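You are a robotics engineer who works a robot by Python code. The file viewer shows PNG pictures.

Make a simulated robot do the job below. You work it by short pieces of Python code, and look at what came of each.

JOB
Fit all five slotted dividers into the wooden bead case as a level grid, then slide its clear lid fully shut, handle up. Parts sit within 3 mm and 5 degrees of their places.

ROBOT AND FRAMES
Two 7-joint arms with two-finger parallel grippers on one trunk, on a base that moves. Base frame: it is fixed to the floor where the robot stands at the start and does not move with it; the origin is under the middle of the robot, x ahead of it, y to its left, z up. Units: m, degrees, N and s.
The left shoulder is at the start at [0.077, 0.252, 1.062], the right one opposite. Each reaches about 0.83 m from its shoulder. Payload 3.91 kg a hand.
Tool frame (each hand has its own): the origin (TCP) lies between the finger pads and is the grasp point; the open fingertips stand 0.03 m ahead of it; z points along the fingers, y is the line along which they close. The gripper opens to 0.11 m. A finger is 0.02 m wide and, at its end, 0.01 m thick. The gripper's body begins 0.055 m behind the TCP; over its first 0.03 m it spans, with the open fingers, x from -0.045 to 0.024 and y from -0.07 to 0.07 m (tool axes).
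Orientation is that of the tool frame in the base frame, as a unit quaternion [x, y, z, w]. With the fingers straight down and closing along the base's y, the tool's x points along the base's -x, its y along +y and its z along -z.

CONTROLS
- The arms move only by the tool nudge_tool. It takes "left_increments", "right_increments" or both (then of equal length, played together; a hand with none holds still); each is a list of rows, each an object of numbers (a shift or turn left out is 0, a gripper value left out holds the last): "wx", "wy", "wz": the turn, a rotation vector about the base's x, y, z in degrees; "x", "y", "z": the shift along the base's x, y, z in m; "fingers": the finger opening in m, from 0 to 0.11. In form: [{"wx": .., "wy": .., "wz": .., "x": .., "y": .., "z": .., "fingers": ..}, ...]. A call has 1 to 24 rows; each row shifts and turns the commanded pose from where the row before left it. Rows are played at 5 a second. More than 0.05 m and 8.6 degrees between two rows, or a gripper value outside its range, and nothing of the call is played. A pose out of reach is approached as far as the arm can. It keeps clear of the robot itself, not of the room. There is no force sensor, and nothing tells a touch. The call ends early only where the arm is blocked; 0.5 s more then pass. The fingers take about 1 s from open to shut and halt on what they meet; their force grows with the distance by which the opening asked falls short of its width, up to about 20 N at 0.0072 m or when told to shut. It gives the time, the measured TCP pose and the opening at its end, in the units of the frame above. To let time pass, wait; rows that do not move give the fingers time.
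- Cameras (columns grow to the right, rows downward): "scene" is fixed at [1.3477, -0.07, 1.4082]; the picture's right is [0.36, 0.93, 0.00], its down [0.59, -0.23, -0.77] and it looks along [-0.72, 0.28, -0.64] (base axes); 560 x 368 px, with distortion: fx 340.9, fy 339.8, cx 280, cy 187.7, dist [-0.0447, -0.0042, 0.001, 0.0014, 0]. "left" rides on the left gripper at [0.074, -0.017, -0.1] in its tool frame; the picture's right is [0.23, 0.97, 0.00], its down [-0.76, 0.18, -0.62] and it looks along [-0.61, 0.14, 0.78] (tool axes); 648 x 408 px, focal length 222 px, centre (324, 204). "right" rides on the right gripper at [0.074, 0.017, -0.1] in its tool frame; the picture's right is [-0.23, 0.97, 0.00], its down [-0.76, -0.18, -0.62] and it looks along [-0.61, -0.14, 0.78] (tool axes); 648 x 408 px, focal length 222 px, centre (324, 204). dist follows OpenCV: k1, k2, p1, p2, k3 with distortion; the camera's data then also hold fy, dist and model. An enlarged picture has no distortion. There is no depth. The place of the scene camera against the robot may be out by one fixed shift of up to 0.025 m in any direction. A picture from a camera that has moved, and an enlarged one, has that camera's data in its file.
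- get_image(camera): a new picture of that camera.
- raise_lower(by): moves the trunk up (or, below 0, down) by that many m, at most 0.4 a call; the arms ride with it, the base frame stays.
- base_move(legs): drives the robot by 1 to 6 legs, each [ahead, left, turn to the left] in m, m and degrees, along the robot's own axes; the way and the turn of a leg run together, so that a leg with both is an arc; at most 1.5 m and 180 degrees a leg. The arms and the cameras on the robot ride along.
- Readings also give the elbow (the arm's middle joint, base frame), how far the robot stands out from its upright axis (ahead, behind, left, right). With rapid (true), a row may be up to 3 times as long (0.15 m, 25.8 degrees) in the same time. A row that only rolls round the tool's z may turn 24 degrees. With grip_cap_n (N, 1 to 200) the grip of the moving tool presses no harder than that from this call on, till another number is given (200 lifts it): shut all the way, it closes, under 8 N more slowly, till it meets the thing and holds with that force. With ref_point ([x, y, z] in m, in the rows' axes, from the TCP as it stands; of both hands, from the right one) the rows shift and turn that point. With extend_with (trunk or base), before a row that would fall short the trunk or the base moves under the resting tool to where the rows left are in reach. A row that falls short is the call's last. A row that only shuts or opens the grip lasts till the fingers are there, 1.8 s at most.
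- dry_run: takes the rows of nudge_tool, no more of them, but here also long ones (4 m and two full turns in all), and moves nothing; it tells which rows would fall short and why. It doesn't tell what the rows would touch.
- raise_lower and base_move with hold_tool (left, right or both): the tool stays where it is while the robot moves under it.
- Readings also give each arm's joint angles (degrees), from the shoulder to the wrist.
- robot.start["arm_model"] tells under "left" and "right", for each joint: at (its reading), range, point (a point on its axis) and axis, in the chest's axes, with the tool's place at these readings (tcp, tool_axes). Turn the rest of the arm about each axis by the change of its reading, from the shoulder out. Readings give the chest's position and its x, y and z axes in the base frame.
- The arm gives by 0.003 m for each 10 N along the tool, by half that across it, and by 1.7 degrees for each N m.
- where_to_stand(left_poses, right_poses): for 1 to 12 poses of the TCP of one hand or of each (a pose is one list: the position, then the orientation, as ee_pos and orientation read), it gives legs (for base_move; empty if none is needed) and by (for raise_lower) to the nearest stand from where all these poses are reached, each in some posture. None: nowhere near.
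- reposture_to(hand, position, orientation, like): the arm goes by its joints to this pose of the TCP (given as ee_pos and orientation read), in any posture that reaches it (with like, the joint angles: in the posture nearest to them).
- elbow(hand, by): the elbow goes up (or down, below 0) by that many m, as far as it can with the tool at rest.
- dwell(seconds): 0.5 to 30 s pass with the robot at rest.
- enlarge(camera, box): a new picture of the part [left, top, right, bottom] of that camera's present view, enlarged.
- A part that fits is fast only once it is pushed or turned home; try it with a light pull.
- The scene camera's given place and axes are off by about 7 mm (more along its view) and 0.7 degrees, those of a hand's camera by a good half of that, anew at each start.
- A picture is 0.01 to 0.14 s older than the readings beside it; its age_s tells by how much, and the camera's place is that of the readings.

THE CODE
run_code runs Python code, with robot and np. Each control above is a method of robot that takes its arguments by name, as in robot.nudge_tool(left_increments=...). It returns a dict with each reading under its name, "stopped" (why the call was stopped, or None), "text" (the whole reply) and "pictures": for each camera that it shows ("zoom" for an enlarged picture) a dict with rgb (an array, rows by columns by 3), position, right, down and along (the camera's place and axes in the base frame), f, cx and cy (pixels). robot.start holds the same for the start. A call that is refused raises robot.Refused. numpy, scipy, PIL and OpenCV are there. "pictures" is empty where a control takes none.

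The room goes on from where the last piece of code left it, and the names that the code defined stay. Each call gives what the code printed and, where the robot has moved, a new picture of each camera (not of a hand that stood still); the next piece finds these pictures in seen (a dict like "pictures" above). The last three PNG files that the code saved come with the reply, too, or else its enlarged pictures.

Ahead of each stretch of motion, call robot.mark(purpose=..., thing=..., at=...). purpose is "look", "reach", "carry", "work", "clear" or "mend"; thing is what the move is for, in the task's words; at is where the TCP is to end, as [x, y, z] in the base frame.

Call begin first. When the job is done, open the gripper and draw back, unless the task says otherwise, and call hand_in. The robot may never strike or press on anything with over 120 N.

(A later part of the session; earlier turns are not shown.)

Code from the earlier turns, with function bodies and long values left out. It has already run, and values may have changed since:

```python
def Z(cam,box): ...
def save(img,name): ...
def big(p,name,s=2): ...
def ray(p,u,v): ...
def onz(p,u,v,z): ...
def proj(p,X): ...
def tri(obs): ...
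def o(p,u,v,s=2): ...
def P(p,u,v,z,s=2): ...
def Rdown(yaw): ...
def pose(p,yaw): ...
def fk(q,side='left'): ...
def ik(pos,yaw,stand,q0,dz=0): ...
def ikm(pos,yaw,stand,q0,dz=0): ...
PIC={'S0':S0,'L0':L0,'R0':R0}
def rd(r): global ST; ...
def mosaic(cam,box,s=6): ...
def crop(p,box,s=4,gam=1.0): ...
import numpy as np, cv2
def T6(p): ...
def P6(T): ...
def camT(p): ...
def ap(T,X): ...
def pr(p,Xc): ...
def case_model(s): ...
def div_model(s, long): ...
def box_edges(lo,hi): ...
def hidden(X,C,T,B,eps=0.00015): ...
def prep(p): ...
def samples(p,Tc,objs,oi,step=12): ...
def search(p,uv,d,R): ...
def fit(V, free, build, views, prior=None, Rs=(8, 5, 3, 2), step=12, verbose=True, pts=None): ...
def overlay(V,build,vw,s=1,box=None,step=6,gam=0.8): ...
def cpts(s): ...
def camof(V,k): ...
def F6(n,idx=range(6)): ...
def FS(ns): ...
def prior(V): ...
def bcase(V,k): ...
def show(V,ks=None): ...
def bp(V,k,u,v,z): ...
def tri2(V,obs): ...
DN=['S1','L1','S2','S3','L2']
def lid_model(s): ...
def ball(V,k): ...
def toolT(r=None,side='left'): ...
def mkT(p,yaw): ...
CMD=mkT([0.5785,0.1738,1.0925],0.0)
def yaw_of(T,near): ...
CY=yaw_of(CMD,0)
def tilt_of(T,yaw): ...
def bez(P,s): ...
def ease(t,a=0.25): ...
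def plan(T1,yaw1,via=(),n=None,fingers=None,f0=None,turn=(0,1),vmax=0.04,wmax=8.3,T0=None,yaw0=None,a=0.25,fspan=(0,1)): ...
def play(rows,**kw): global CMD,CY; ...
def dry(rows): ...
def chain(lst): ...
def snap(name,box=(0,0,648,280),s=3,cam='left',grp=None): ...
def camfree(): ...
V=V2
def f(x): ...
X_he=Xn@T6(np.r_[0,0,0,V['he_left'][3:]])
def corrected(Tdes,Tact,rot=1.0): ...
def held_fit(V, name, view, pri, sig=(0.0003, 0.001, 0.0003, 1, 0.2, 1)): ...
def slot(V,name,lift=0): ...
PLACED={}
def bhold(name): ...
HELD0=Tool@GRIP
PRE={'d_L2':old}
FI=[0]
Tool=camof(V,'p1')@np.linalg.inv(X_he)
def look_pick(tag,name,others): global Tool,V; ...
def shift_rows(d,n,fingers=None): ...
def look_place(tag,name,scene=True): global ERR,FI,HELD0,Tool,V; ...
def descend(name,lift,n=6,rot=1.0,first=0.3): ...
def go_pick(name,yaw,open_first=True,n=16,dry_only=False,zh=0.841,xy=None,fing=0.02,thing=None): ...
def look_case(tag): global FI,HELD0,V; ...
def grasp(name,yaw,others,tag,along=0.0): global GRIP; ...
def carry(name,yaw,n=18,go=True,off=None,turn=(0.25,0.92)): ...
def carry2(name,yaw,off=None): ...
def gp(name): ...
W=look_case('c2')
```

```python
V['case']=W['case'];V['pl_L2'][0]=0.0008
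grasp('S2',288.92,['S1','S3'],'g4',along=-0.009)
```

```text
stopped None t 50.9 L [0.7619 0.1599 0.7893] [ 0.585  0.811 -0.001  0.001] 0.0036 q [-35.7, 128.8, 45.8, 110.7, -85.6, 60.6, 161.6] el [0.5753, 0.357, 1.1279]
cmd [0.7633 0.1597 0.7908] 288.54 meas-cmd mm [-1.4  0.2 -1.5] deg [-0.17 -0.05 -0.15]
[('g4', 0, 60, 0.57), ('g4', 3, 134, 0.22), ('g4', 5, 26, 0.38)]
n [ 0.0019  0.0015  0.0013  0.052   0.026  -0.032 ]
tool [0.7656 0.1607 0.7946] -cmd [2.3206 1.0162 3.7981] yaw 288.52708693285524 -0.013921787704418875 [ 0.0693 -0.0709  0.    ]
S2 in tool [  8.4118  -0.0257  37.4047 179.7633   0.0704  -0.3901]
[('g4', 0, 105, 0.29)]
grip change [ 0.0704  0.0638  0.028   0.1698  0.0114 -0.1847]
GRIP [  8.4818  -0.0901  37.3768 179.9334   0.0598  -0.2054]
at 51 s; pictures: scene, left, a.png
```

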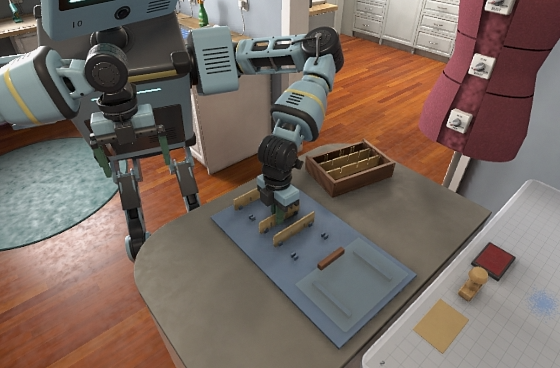

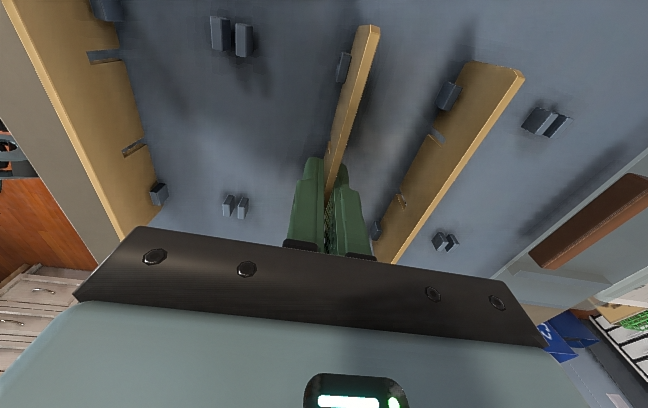

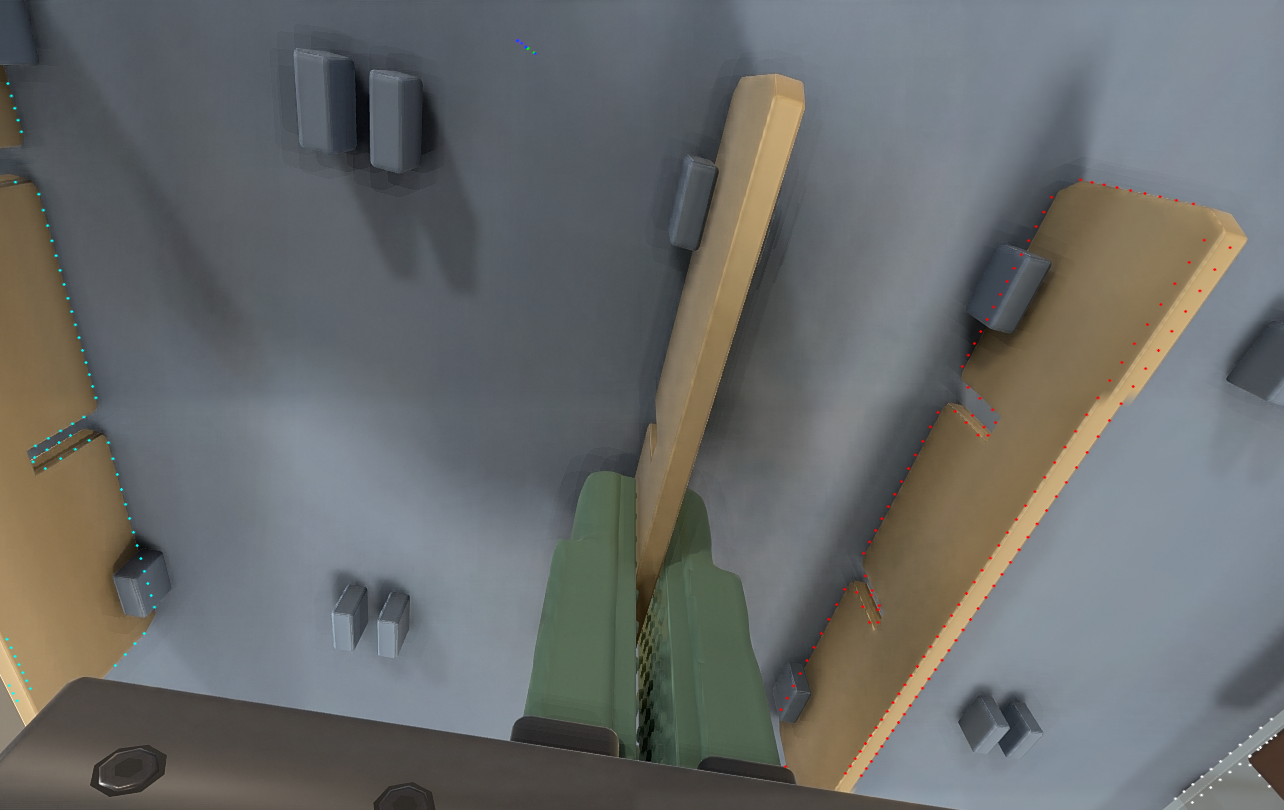

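```python
a=robot.enlarge(camera='left',box=[380,50,596,186]);b=robot.enlarge(camera='left',box=[380,50,596,186])
print(a['text']);pa=a['pictures']['zoom'];pb=b['pictures']['zoom']
print(np.abs(pa['rgb'].astype(float)-pb['rgb']).mean(),pa['age_s'],pb['age_s'])
look_pick('g4b','S2',['S1','S3'])
GR2=held_fit(V,'S2','g4b',np.linalg.inv(Tool)@T6(V['d_S2']),sig=(0.00015,0.001,0.00015,1,0.1,1));print('GRIP',P6(GR2)*[1e3,1e3,1e3,1,1,1])
```

```text
3.00 times; it has an f, cx and cy of its own
10.609460733882031 0.101 0.101
[('g4b', 0, 61, 0.49), ('g4b', 3, 150, 0.14), ('g4b', 5, 25, 0.29)]
n [ 0.0013  0.0011  0.0013 -0.0787  0.075   0.0351]
tool [0.7651 0.1606 0.7944] -cmd [1.8635 0.9083 3.5986] yaw 288.5627006570061 0.021691936446416094 [-0.0331 -0.1945 -0.0001]
S2 in tool [  8.4487   0.3805  37.1873 179.865    0.1947  -0.3543]
[('g4b', 0, 103, 0.28)]
grip change [ 0.0653  0.4979  0.0217  0.0553  0.0126 -0.1542]
GRIP [  8.5108  -0.1178  37.1666 179.9208   0.1824  -0.2   ]
at 51 s; pictures: a.png
```

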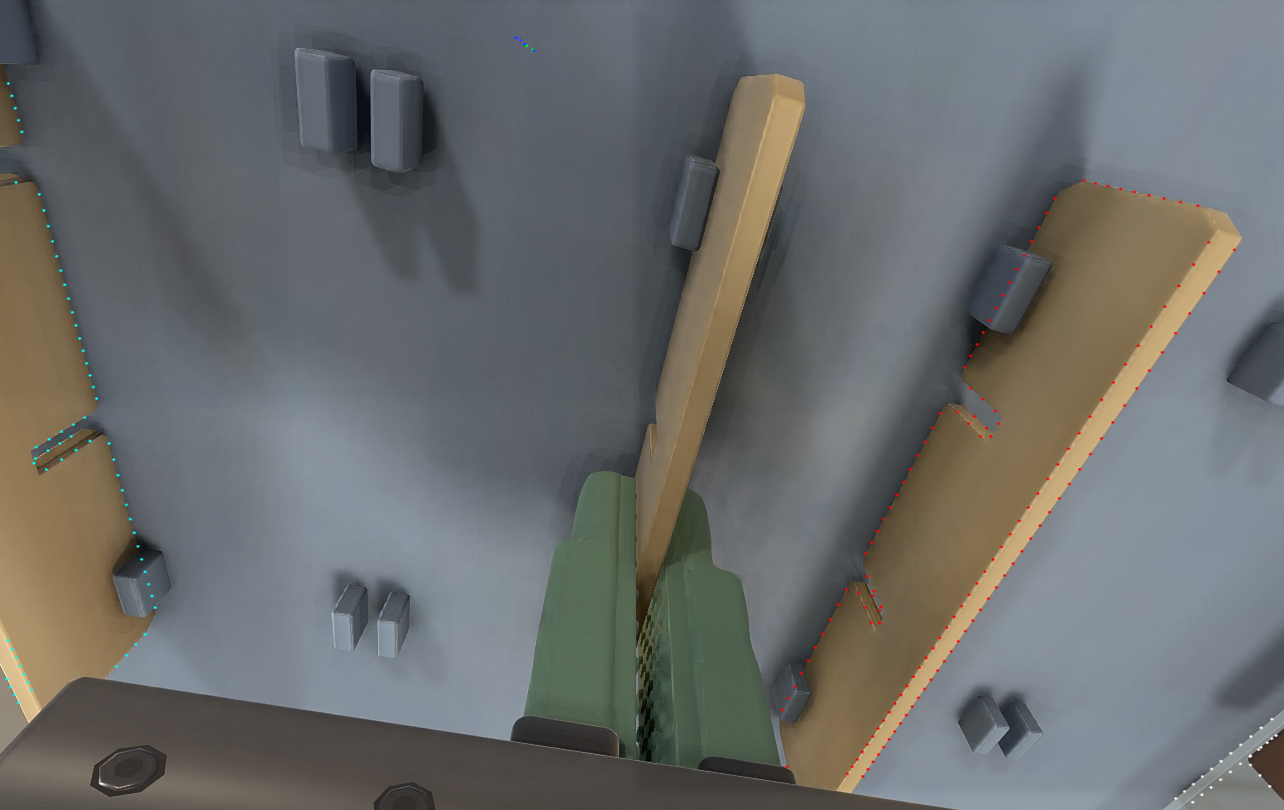

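```python
GRIP=GR2
OFFP=np.array([0.0004,0.0011,0.0038]);OFFY=0.15
r=carry2('S2',185.85)
look_place('p8','S2')
```

```text
stopped None t 52.8 L [0.7634 0.1589 0.849 ] [ 0.584  0.812 -0.001  0.   ] 0.0036 q [-29.2, 126.9, 48.7, 112.3, -80.2, 67.8, 159.7] el [0.5587, 0.3657, 1.1516]
cmd [0.7633 0.1597 0.8508] 288.54 meas-cmd mm [ 0.1 -0.8 -1.8] deg [-0.11  0.04  0.01]
20
stopped None t 57.2 L [0.6167 0.472  0.8511] [ 0.999  0.051 -0.002 -0.003] 0.0036 q [-14.7, 72.1, 55.5, 103.7, -100.6, 99.8, 4.6] el [0.3129, 0.4345, 0.9949]
cmd [0.6167 0.472  0.8515] 185.47 meas-cmd mm [ 0.  -0.  -0.4] deg [0.27 0.06 0.38]
[('p8', 0, 790, 0.45), ('p8', 2, 190, 0.38), ('p8', 3, 147, 1.1)]
n [-0.0016 -0.0012  0.0016 -0.0839  0.2111  0.0396] sd [0.0002 0.0001 0.     0.0298 0.0409 0.0209]
tool-cmd [0.1965 1.6404 2.6857] yaw 0.49649937459685134
held vs slot [-0.1374  0.6577 60.3885  0.075  -0.0177  0.3463]
[('p8s', 1, 84, 0.28)]
scene says: held change (along, up, pitch) [-0.1574 -0.0624  0.4979]
at 57 s; pictures: scene, left, a.png, b.png
```

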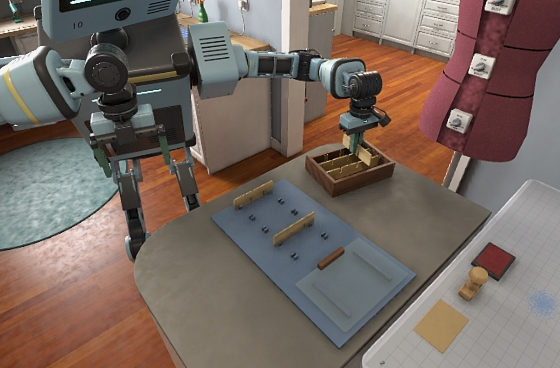

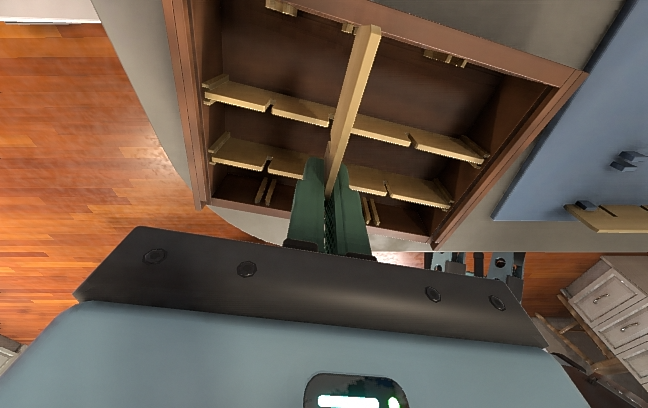

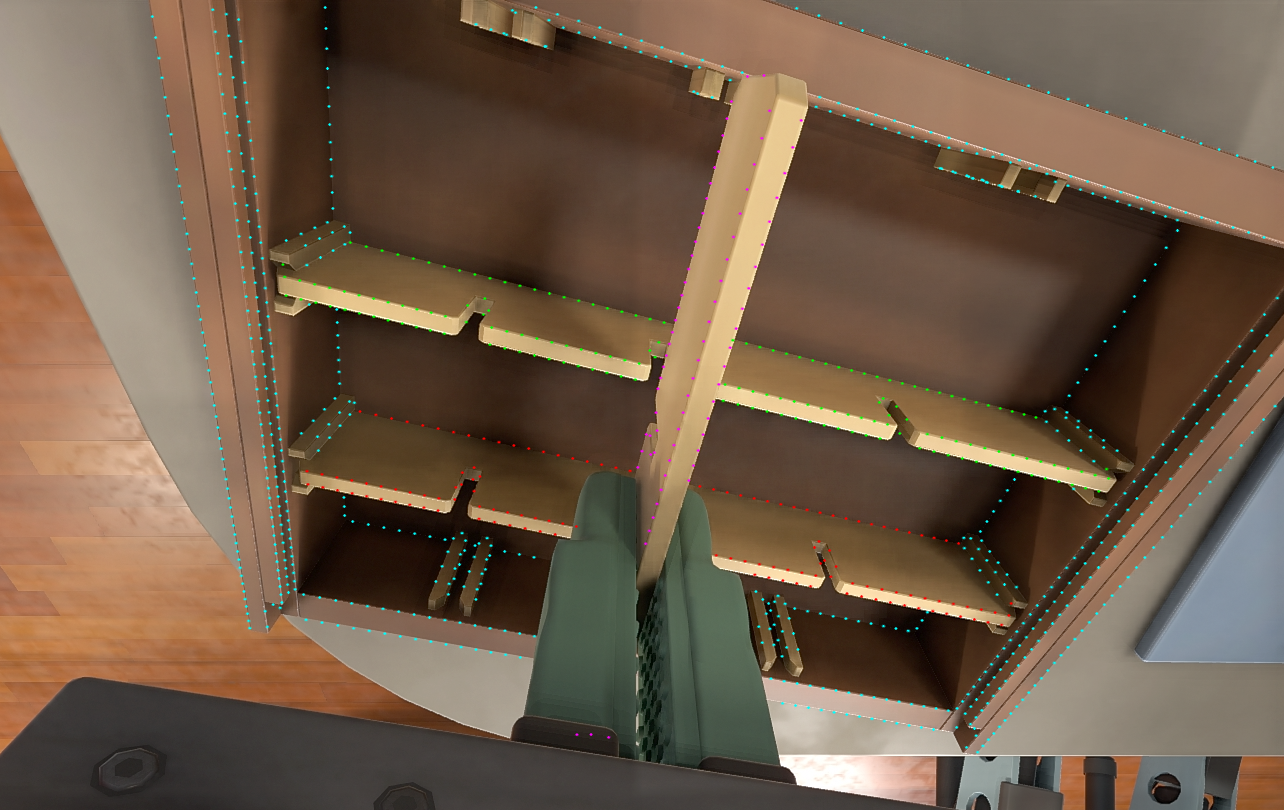

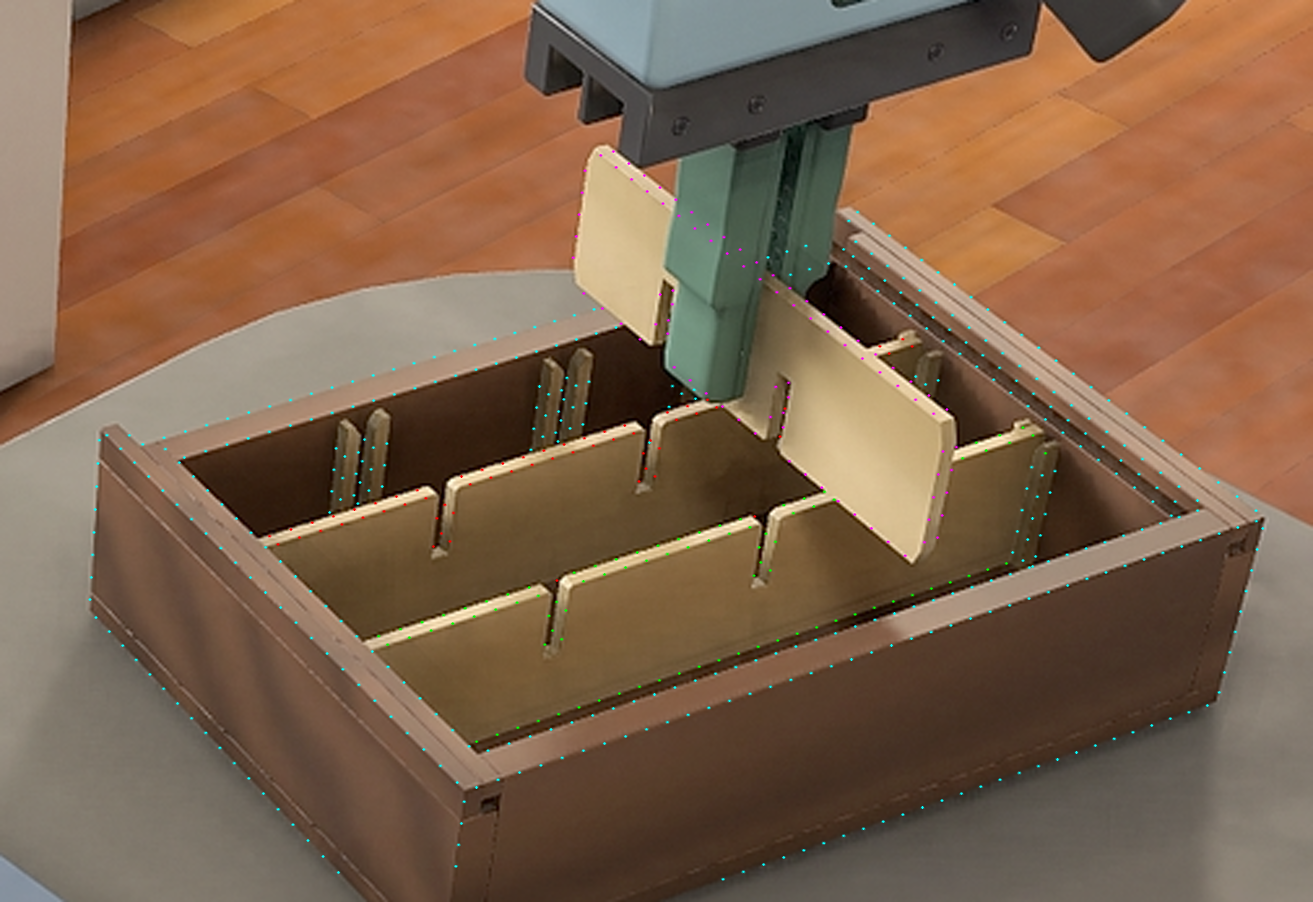

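```python
def refit_placed(tag,name):
    global V,FI,Tool,HELD0
    FI=[0]+list(range(2,2+len(PLACED)))
    fr=F6('n_'+tag)+sum([F6('pl_'+n,[0,1,3,5]) for n in PLACED],[])
    pri=lambda W:np.concatenate([W['pl_'+n]/[.001,.0005,.001,.5,.5,.3] for n in PLACED])
    V=fit(V,fr,bhold(name),[tag],pri,Rs=(4,2),step=10)
    for n in PLACED: V['pl_'+n][[2,4]]=0;print(n,V['pl_'+n]*[1e3,1e3,1e3,1,1,1])
    Tool=camof(V,tag)@np.linalg.inv(X_he);HELD0=Tool@GRIP
    print('held vs slot',P6(np.linalg.inv(slot(V,name))@HELD0)*[1e3,1e3,1e3,1,1,1])
refit_placed('p8','S2')
r=play(descend('S2',0.025,6))
look_place('p9','S2');refit_placed('p9','S2')
```

```text
[('p8', 0, 884, 0.45), ('p8', 2, 219, 0.11), ('p8', 3, 176, 0.14)]
L2 [ 0.5241 -0.3687  0.     -0.0701  0.     -0.0196]
L1 [-0.6359  0.229   0.      0.0266  0.      0.0438]
held vs slot [ 0.2202  0.4357 60.5703  0.2396  0.1124  0.2669]
stopped None t 58.8 L [0.6163 0.4722 0.816 ] [0.999 0.047 0.001 0.003] 0.0036 q [-15.3, 71.5, 50.5, 102.5, -101.5, 93.9, 3.5] el [0.3091, 0.4324, 0.9886]
cmd [0.6164 0.4718 0.816 ] 185.2 meas-cmd mm [-0.1  0.4  0. ] deg [-0.17 -0.18  0.19]
[('p9', 0, 755, 0.54), ('p9', 2, 227, 0.2), ('p9', 3, 163, 1.03)]
n [-0.0005 -0.0003 -0.0001 -0.1145  0.0591 -0.079 ] sd [0.0001 0.0001 0.     0.0232 0.027  0.0123]
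tool-cmd [0.9575 1.4251 3.2944] yaw 0.2836815877959964
held vs slot [ 0.3472 -0.2613 25.4209 -0.4117 -0.084  -0.1322]
[('p9s', 1, 66, 0.29)]
scene says: held change (along, up, pitch) [ 0.1756  0.0453 -0.0092]
[('p9', 0, 827, 0.51), ('p9', 2, 264, 0.11), ('p9', 3, 190, 0.15)]
L2 [ 0.5473 -0.3223  0.     -0.0692  0.     -0.053 ]
L1 [-0.5971 -0.1752  0.     -0.0034  0.     -0.0287]
held vs slot [ 0.3189 -0.1665 25.3211 -0.5031 -0.1528 -0.1141]
at 59 s; pictures: scene, left, a.png, b.png
```

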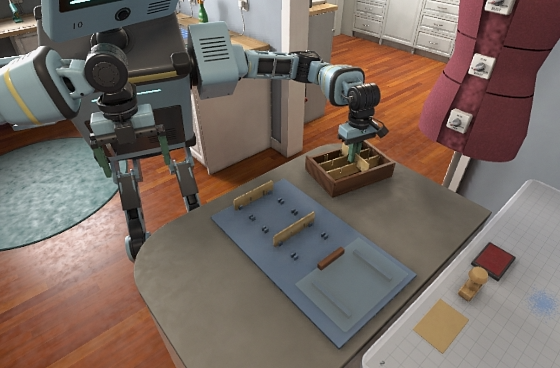

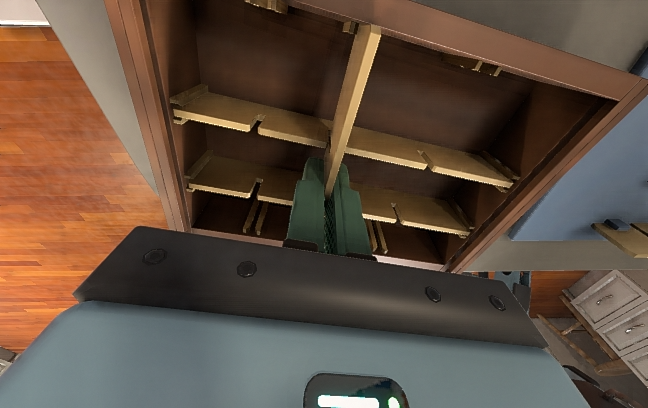

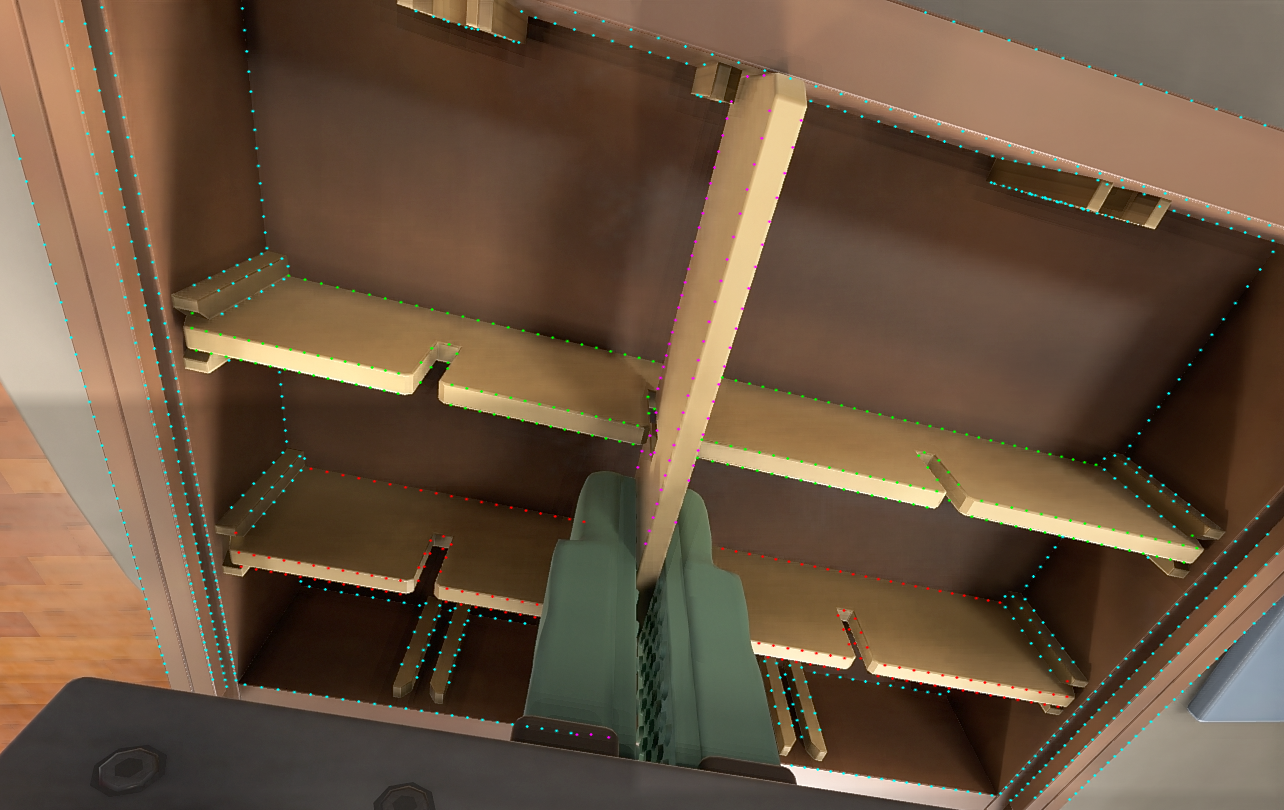

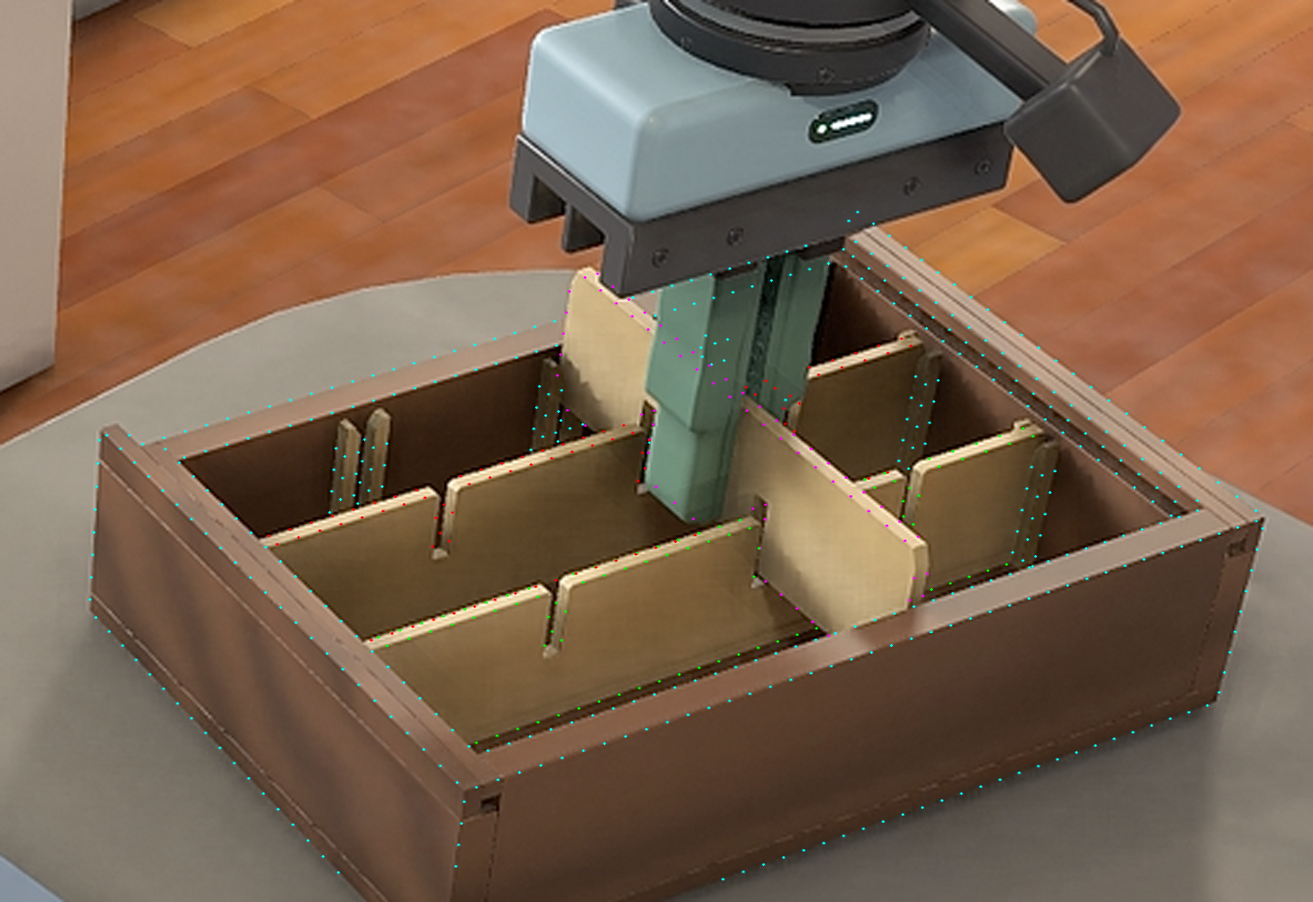

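```python
def descend(name,lift,n=6,rot=1.0,first=0.3,along=0.0,side=0.0):
    des=slot(V,name,lift)@T6([along,side,0,0,0,0])@np.linalg.inv(GRIP);G=corrected(des,Tool,rot)
    dz=CMD[2,3]-G[2,3]
    return plan(G,CY,via=[np.r_[G[:2,3],CMD[2,3]-dz*0.1],np.r_[G[:2,3],CMD[2,3]-dz*0.6]],turn=(0,first),n=n,fingers=0.0)
r=play(descend('S2',-0.0003,7,rot=0.5,along=0.00025))
look_place('p10','S2');refit_placed('p10','S2')
```

```text
stopped None t 60.4 L [0.616  0.4731 0.7912] [ 0.999  0.049 -0.002 -0.003] 0.0036 q [-15.8, 71.7, 46.5, 102.1, -102.9, 89.7, 4.2] el [0.3091, 0.4324, 0.9886]
cmd [0.6165 0.4716 0.7904] 185.26 meas-cmd mm [-0.5  1.5  0.8] deg [0.26 0.09 0.36]
[('p10', 0, 466, 0.58), ('p10', 2, 259, 0.33), ('p10', 3, 180, 0.31)]
n [-0.0006 -0.0003  0.0006 -0.1705  0.0547  0.0036] sd [0.0001 0.0001 0.     0.0244 0.0259 0.0103]
tool-cmd [1.1304 1.2019 3.8775] yaw 0.4326747911048301
held vs slot [ 0.3995 -0.2077  0.3781  0.2661  0.1114  0.0725]
[('p10s', 1, 39, 0.23)]
scene says: held change (along, up, pitch) [-0.0119  0.0463 -0.0807]
[('p10', 0, 523, 0.61), ('p10', 2, 302, 0.13), ('p10', 3, 211, 0.13)]
L2 [-0.3089 -0.057   0.      0.1199  0.     -0.1247]
L1 [-0.3696  0.0841  0.      0.1279  0.     -0.1332]
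held vs slot [ 0.3696 -0.1919  0.4318  0.2012  0.0565  0.0539]
at 60 s; pictures: scene, left, a.png, b.png
```

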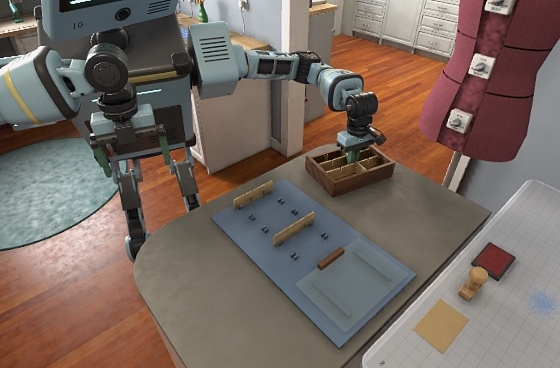

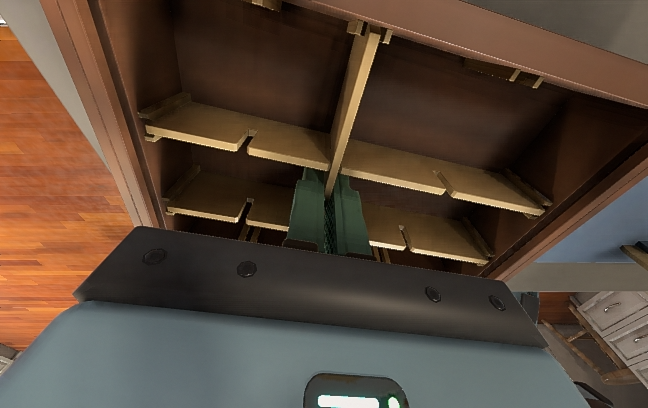

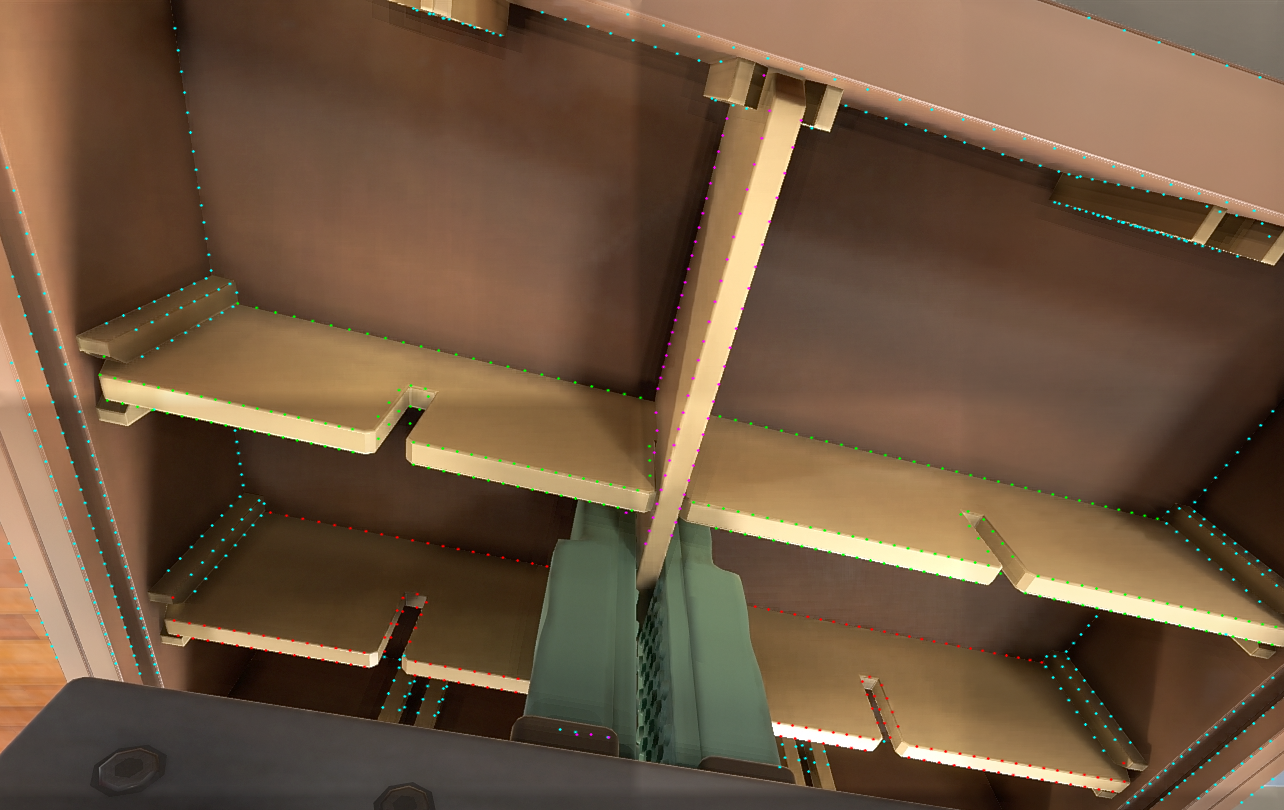

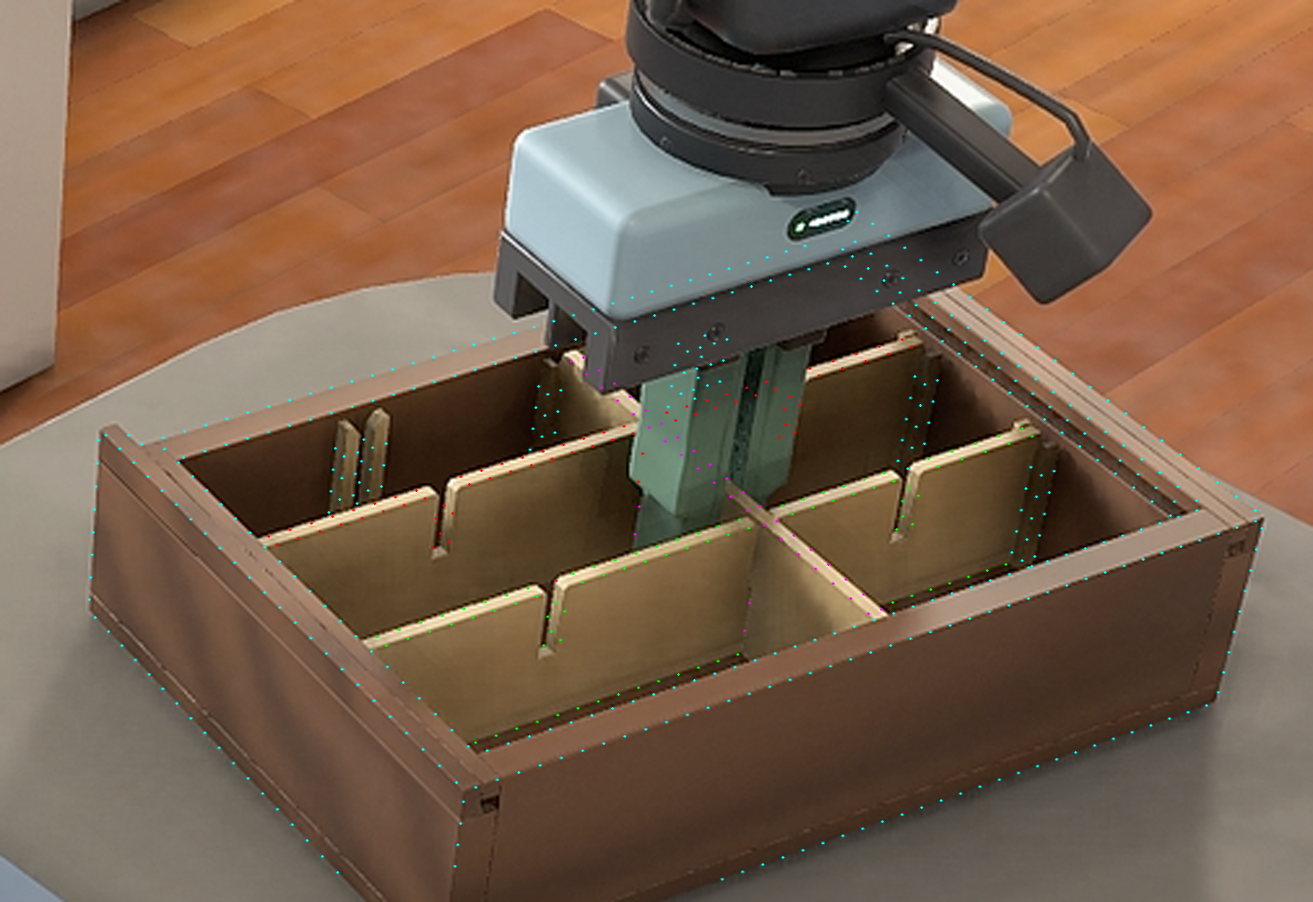

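```python
PLACED['S2']=1;V['pl_S2']=np.array([0.0003,-0.0002,0,0,0,0.])
OFFK=np.array([0.0008,0.0016,0.0042])
go_pick('S1',108.92,xy=gp('S1'),dry_only=True)
r=go_pick('S1',108.92,xy=gp('S1'),thing='second short slotted divider')
look_pick('h5','S1',['S1','S3'])
W=look_case('c3')
```

```text
20 [[0.0, -0.0, 3.0, 0.0], [0.0, -0.0, 13.0, 0.0], [0.0, -0.0, 27.0, 0.0], [0.0, -1.0, 46.0, 0.0], [0.0, -4.0, 63.0, 0.0], [1.0, -13.0, 78.0, 0.0], [3.0, -27.0, 89.0, 0.0], [5.0, -49.0, 97.0, -2.0], [8.0, -78.0, 103.0, -8.0], [11.0, -115.0, 106.0, -16.0]]
every row is in reach
20 [[0.0, -0.0, 3.0, 0.0], [0.0, -0.0, 13.0, 0.0], [0.0, -0.0, 27.0, 0.0], [0.0, -1.0, 46.0, 0.0], [0.0, -4.0, 63.0, 0.0], [1.0, -13.0, 78.0, 0.0], [3.0, -27.0, 89.0, 0.0], [5.0, -49.0, 97.0, -2.0], [8.0, -78.0, 103.0, -8.0], [11.0, -115.0, 106.0, -16.0]]
stopped None t 61.0 L [0.617 0.471 0.79 ] [ 0.999  0.05  -0.004  0.001] 0.0135 q [-15.7, 71.8, 46.4, 101.8, -102.4, 89.8, 4.0] el [0.3127, 0.435, 0.9903]
cmd [0.6165 0.4716 0.7904] 185.26 meas-cmd mm [ 0.5 -0.6 -0.4] deg [-0.21  0.3   0.47]
stopped None t 65.4 L [0.6498 0.137  0.8349] [ 0.814 -0.581  0.    -0.003] 0.02 q [-26.9, 117.6, 47.0, 136.8, -91.6, 69.9, -1.4] el [0.521, 0.3969, 1.1292]
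cmd [0.6493 0.138  0.8368] 108.77 meas-cmd mm [ 0.5 -1.  -1.9] deg [ 0.28 -0.2   0.19]
[('h5', 0, 78, 0.43), ('h5', 3, 1, 0.02)]
n [  0.0266  -0.0998   0.0446 -25.9873 -11.1693  -3.9288]
tool [0.6498 0.1205 0.7872] -cmd [  0.496  -17.4751 -49.6304] yaw 109.36641933948401 0.5964193394840152 [  5.9047 -28.4182   1.4966]
S1 in tool [  6.5454  -3.2752  31.2752 173.5302  28.3255  -2.7524]
[('c3', 0, 290, 0.25)]
case moved [-0.0164 -0.1599  0.      0.      0.     -0.0096]
[('c3', 2, 92, 0.06), ('c3', 3, 70, 0.06), ('c3', 4, 42, 0.09)]
L2 [-0.3268 -0.057   0.3686  0.1199  0.004  -0.1247]
L1 [-0.193   0.0841  0.2269  0.1279 -0.0049 -0.1332]
S2 [ 0.0601 -0.2    -0.0367  0.      0.0224  0.    ]
at 65 s; pictures: scene, left, a.png, b.png
```

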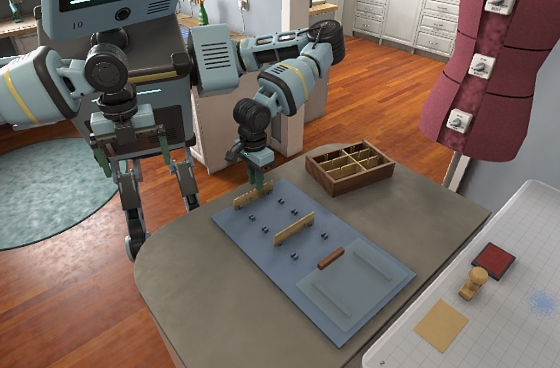

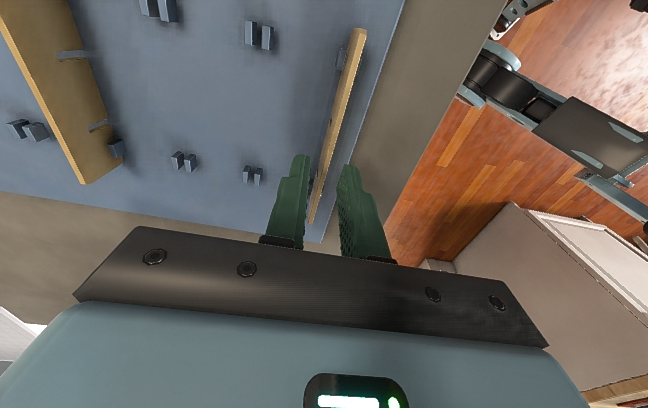

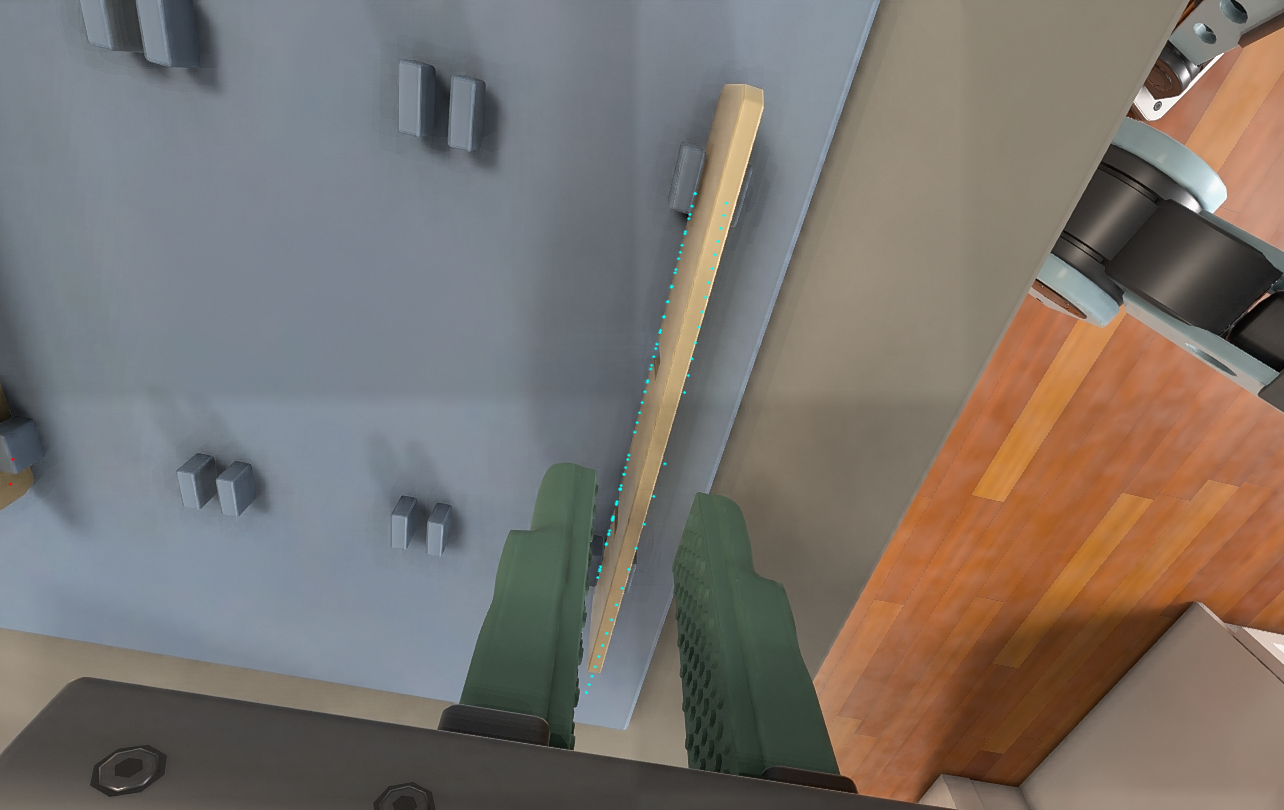

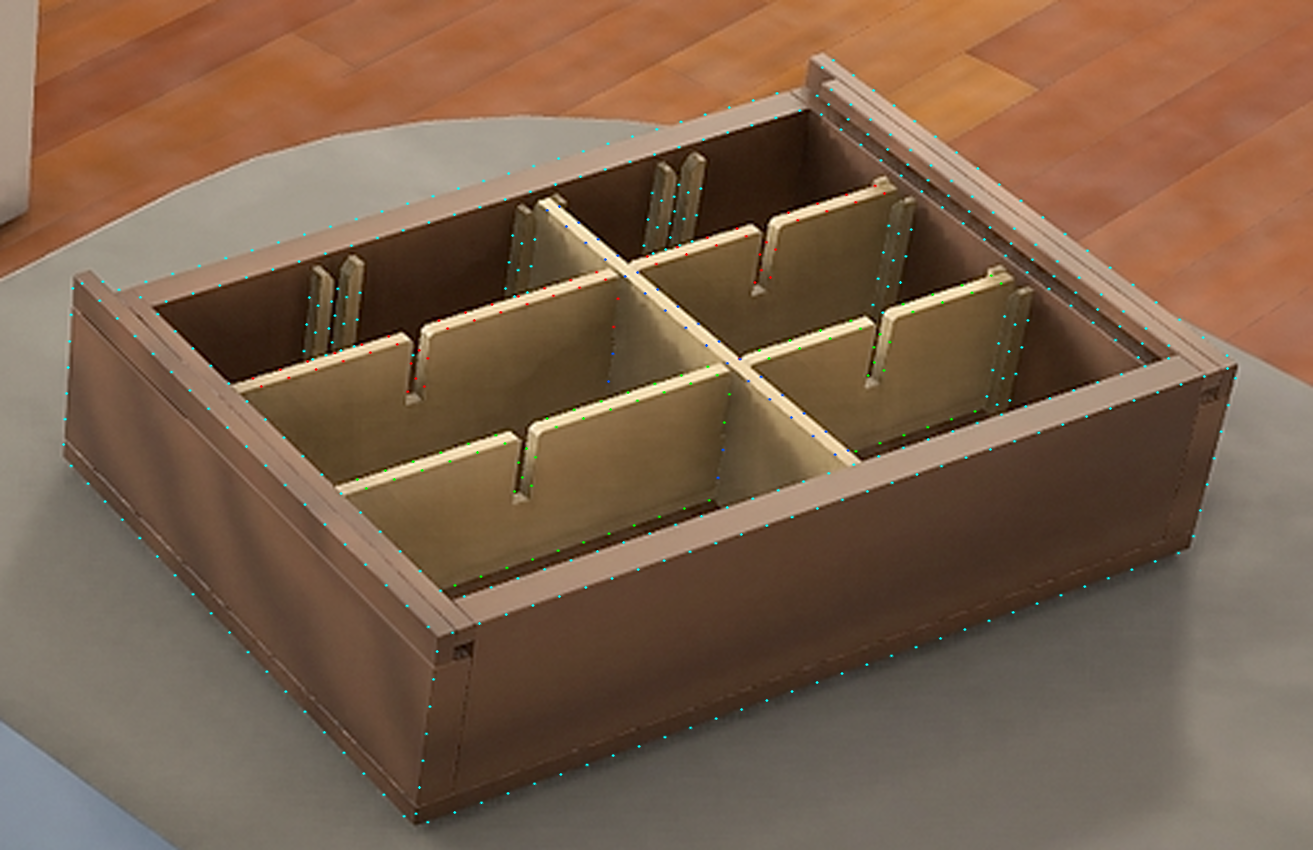

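```python
V['case']=W['case']
D0={n:(PRE['d_L2'] if n=='L2' else V['d_'+n]).copy() for n in DN}
MAT0=T6(np.r_[D0['S2'][:3],0,0,18.92])
LOC={n:ap(np.linalg.inv(MAT0),D0[n][None,:3])[0] for n in DN};print(LOC)
for k,uv in [('L1div',(37,135)),('L1div',(888,48))]: print(ap(np.linalg.inv(MAT0),bp(V,k,*uv,0.757)[None]))
for uv in [(384,40),(416,44),(439,56),(468,60),(464,132),(435,128)]: print(ap(np.linalg.inv(MAT0),bp(V,'h4',*uv,0.769)[None]))
for uv in [(300,175),(626,147),(343,348),(646,322)]: print(ap(np.linalg.inv(MAT0),bp(V,'L1div',*uv,0.765)[None]))
```

```text
{'S1': array([-0.1161,  0.0001, -0.0002]), 'L1': array([-0.058 ,  0.0001, -0.0001]), 'S2': array([ 0., -0.,  0.]), 'S3': array([ 0.058, -0.   ,  0.   ]), 'L2': array([ 0.116 , -0.    ,  0.0001])}
[[-0.1408 -0.1327 -0.0002]]
[[-0.1405  0.1342 -0.0002]]
[[-0.0648  0.0577  0.0118]]
[[-0.0588  0.0586  0.0118]]
[[-0.0544  0.0578  0.0118]]
[[-0.0489  0.0585  0.0118]]
[[-0.0488  0.0469  0.0118]]
[[-0.0546  0.0462  0.0118]]
[[-0.123  -0.051   0.0078]]
[[-0.1216  0.0523  0.0078]]
[[-0.0648 -0.0514  0.0078]]
[[-0.0641  0.0528  0.0078]]
at 65 s; pictures: none, as the robot has not moved
```

```python
V.update(mx0=-.1407,mx1=.328,my=.1335,cy=.052,cl=.012,cg=.0056,ct=.004,ch=.012);V['mat']=np.zeros(6)
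def mat_model(s):
    E=[([s['mx0'],-s['my'],0],[s['mx0'],s['my'],0]),([s['mx0'],-s['my'],0],[0.15,-s['my'],0]),([s['mx0'],s['my'],0],[0.15,s['my'],0])][:0];B=[]
    for i in range(5):
        for g in(-1,1):
            for h in(-1,1):
                x0=(i-2)*.058+h*s['cg']/2;x1=x0+h*s['ct']
                lo=[min(x0,x1),g*s['cy']-s['cl']/2,0];hi=[max(x0,x1),g*s['cy']+s['cl']/2,s['ch']]
                E+=box_edges(lo,hi);B.append((lo,hi))
    return np.array(E,float),np.array(B,float)
def bmat(present,fitset):
    def b(W,k):
        M=MAT0@T6(W['mat']);mS=div_model(W,False);mL=div_model(W,True)
        objs=[(M,)+mat_model(W)];nm=['mat']
        for n in (present[k] if isinstance(present,dict) else present):
            objs.append(((T6(W['lid']),)+lid_model(W)) if n=='lid' else ((T6(W['d_'+n]),)+(mL if n[0]=='L' else mS)));nm.append(n)
        return PIC[k],camof(W,k),objs,[i for i,n in enumerate(nm) if n in fitset]
    return b
pres={'h3':['S1','L1','S2','S3'],'g3':['S1','L1','S2','S3'],'h4':['S1','S2','S3'],'h2':DN,'L1div':['S1','L1','S2','S3']}
V=fit(V,FS('cy cl cg ct ch')+F6('mat',[0,1,5]),bmat(pres,['mat']),list(pres),None,Rs=(8,5,3),step=10)
print({k:round(V[k]*1e3,2) for k in 'cy cl cg ct ch'.split()},V['mat'])
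def look_pick(tag,name,present,fitset,new=True,box=(0,0,430,270)):
    global V,Tool
    if new: snap(tag,box=box)
    V['n_'+tag]=np.zeros(6);b=bmat(present,fitset)
    V=fit(V,F6('n_'+tag),b,[tag],lambda W:W['n_'+tag]/[.002,.002,.002,.2,.2,.2]*2,Rs=(16,10,6,3,2),step=10);print('n',V['n_'+tag])
    Tool=camof(V,tag)@np.linalg.inv(X_he)
    print('tool',Tool[:3,3],'-cmd',(Tool[:3,3]-CMD[:3,3])*1e3,'yaw',yaw_of(Tool,CY),yaw_of(Tool,CY)-CY,np.degrees(tilt_of(Tool,yaw_of(Tool,CY))))
    if name: print(name,'in tool',P6(np.linalg.inv(Tool)@T6(V['lid' if name=='lid' else 'd_'+name]))*[1e3,1e3,1e3,1,1,1])
    save(overlay(V,b,tag,1,step=10),'a.png')
look_pick('h5b','S1',['S1','S3'],['mat','S1','S3'])
W=fit(V,F6('d_S1',[0,1,3,5])+F6('d_S3',[0,1,3,5]),bmat(['S1','S3'],['S1','S3']),['h5b'],None,Rs=(4,2));print((W['d_S1']-V['d_S1'])*[1e3,1e3,1e3,1,1,1],(W['d_S3']-V['d_S3'])*[1e3,1e3,1e3,1,1,1])
```

```text
[('h3', 0, 174, 0.56), ('g3', 0, 187, 0.51), ('h4', 0, 274, 0.44), ('h2', 0, 170, 0.42), ('L1div', 0, 156, 0.62)]
{'cy': np.float64(52.0), 'cl': np.float64(11.76), 'cg': np.float64(5.59), 'ct': np.float64(4.81), 'ch': np.float64(11.32)} [-0.      0.0001  0.      0.      0.     -0.0137]
[('h5b', 0, 175, 1.37), ('h5b', 1, 130, 0.51), ('h5b', 2, 97, 0.35)]
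n [ 0.0011 -0.0004 -0.0002  0.0891 -0.1344  0.0367]
tool [0.6484 0.1373 0.8388] -cmd [-0.9486 -0.6592  1.9535] yaw 109.00291426977213 0.23291426977213803 [ 0.3479 -0.077   0.0002]
S1 in tool [  7.5431  -1.8794  81.7494 179.7929   0.0775   0.083 ]
[('h5b', 1, 101, 0.49), ('h5b', 2, 118, 0.14)]
[-0.1528  0.11    0.     -0.2003  0.     -0.1022] [-3.1643 -2.0148  0.     -5.1776  0.     -0.0747]
at 65 s; pictures: a.png
```

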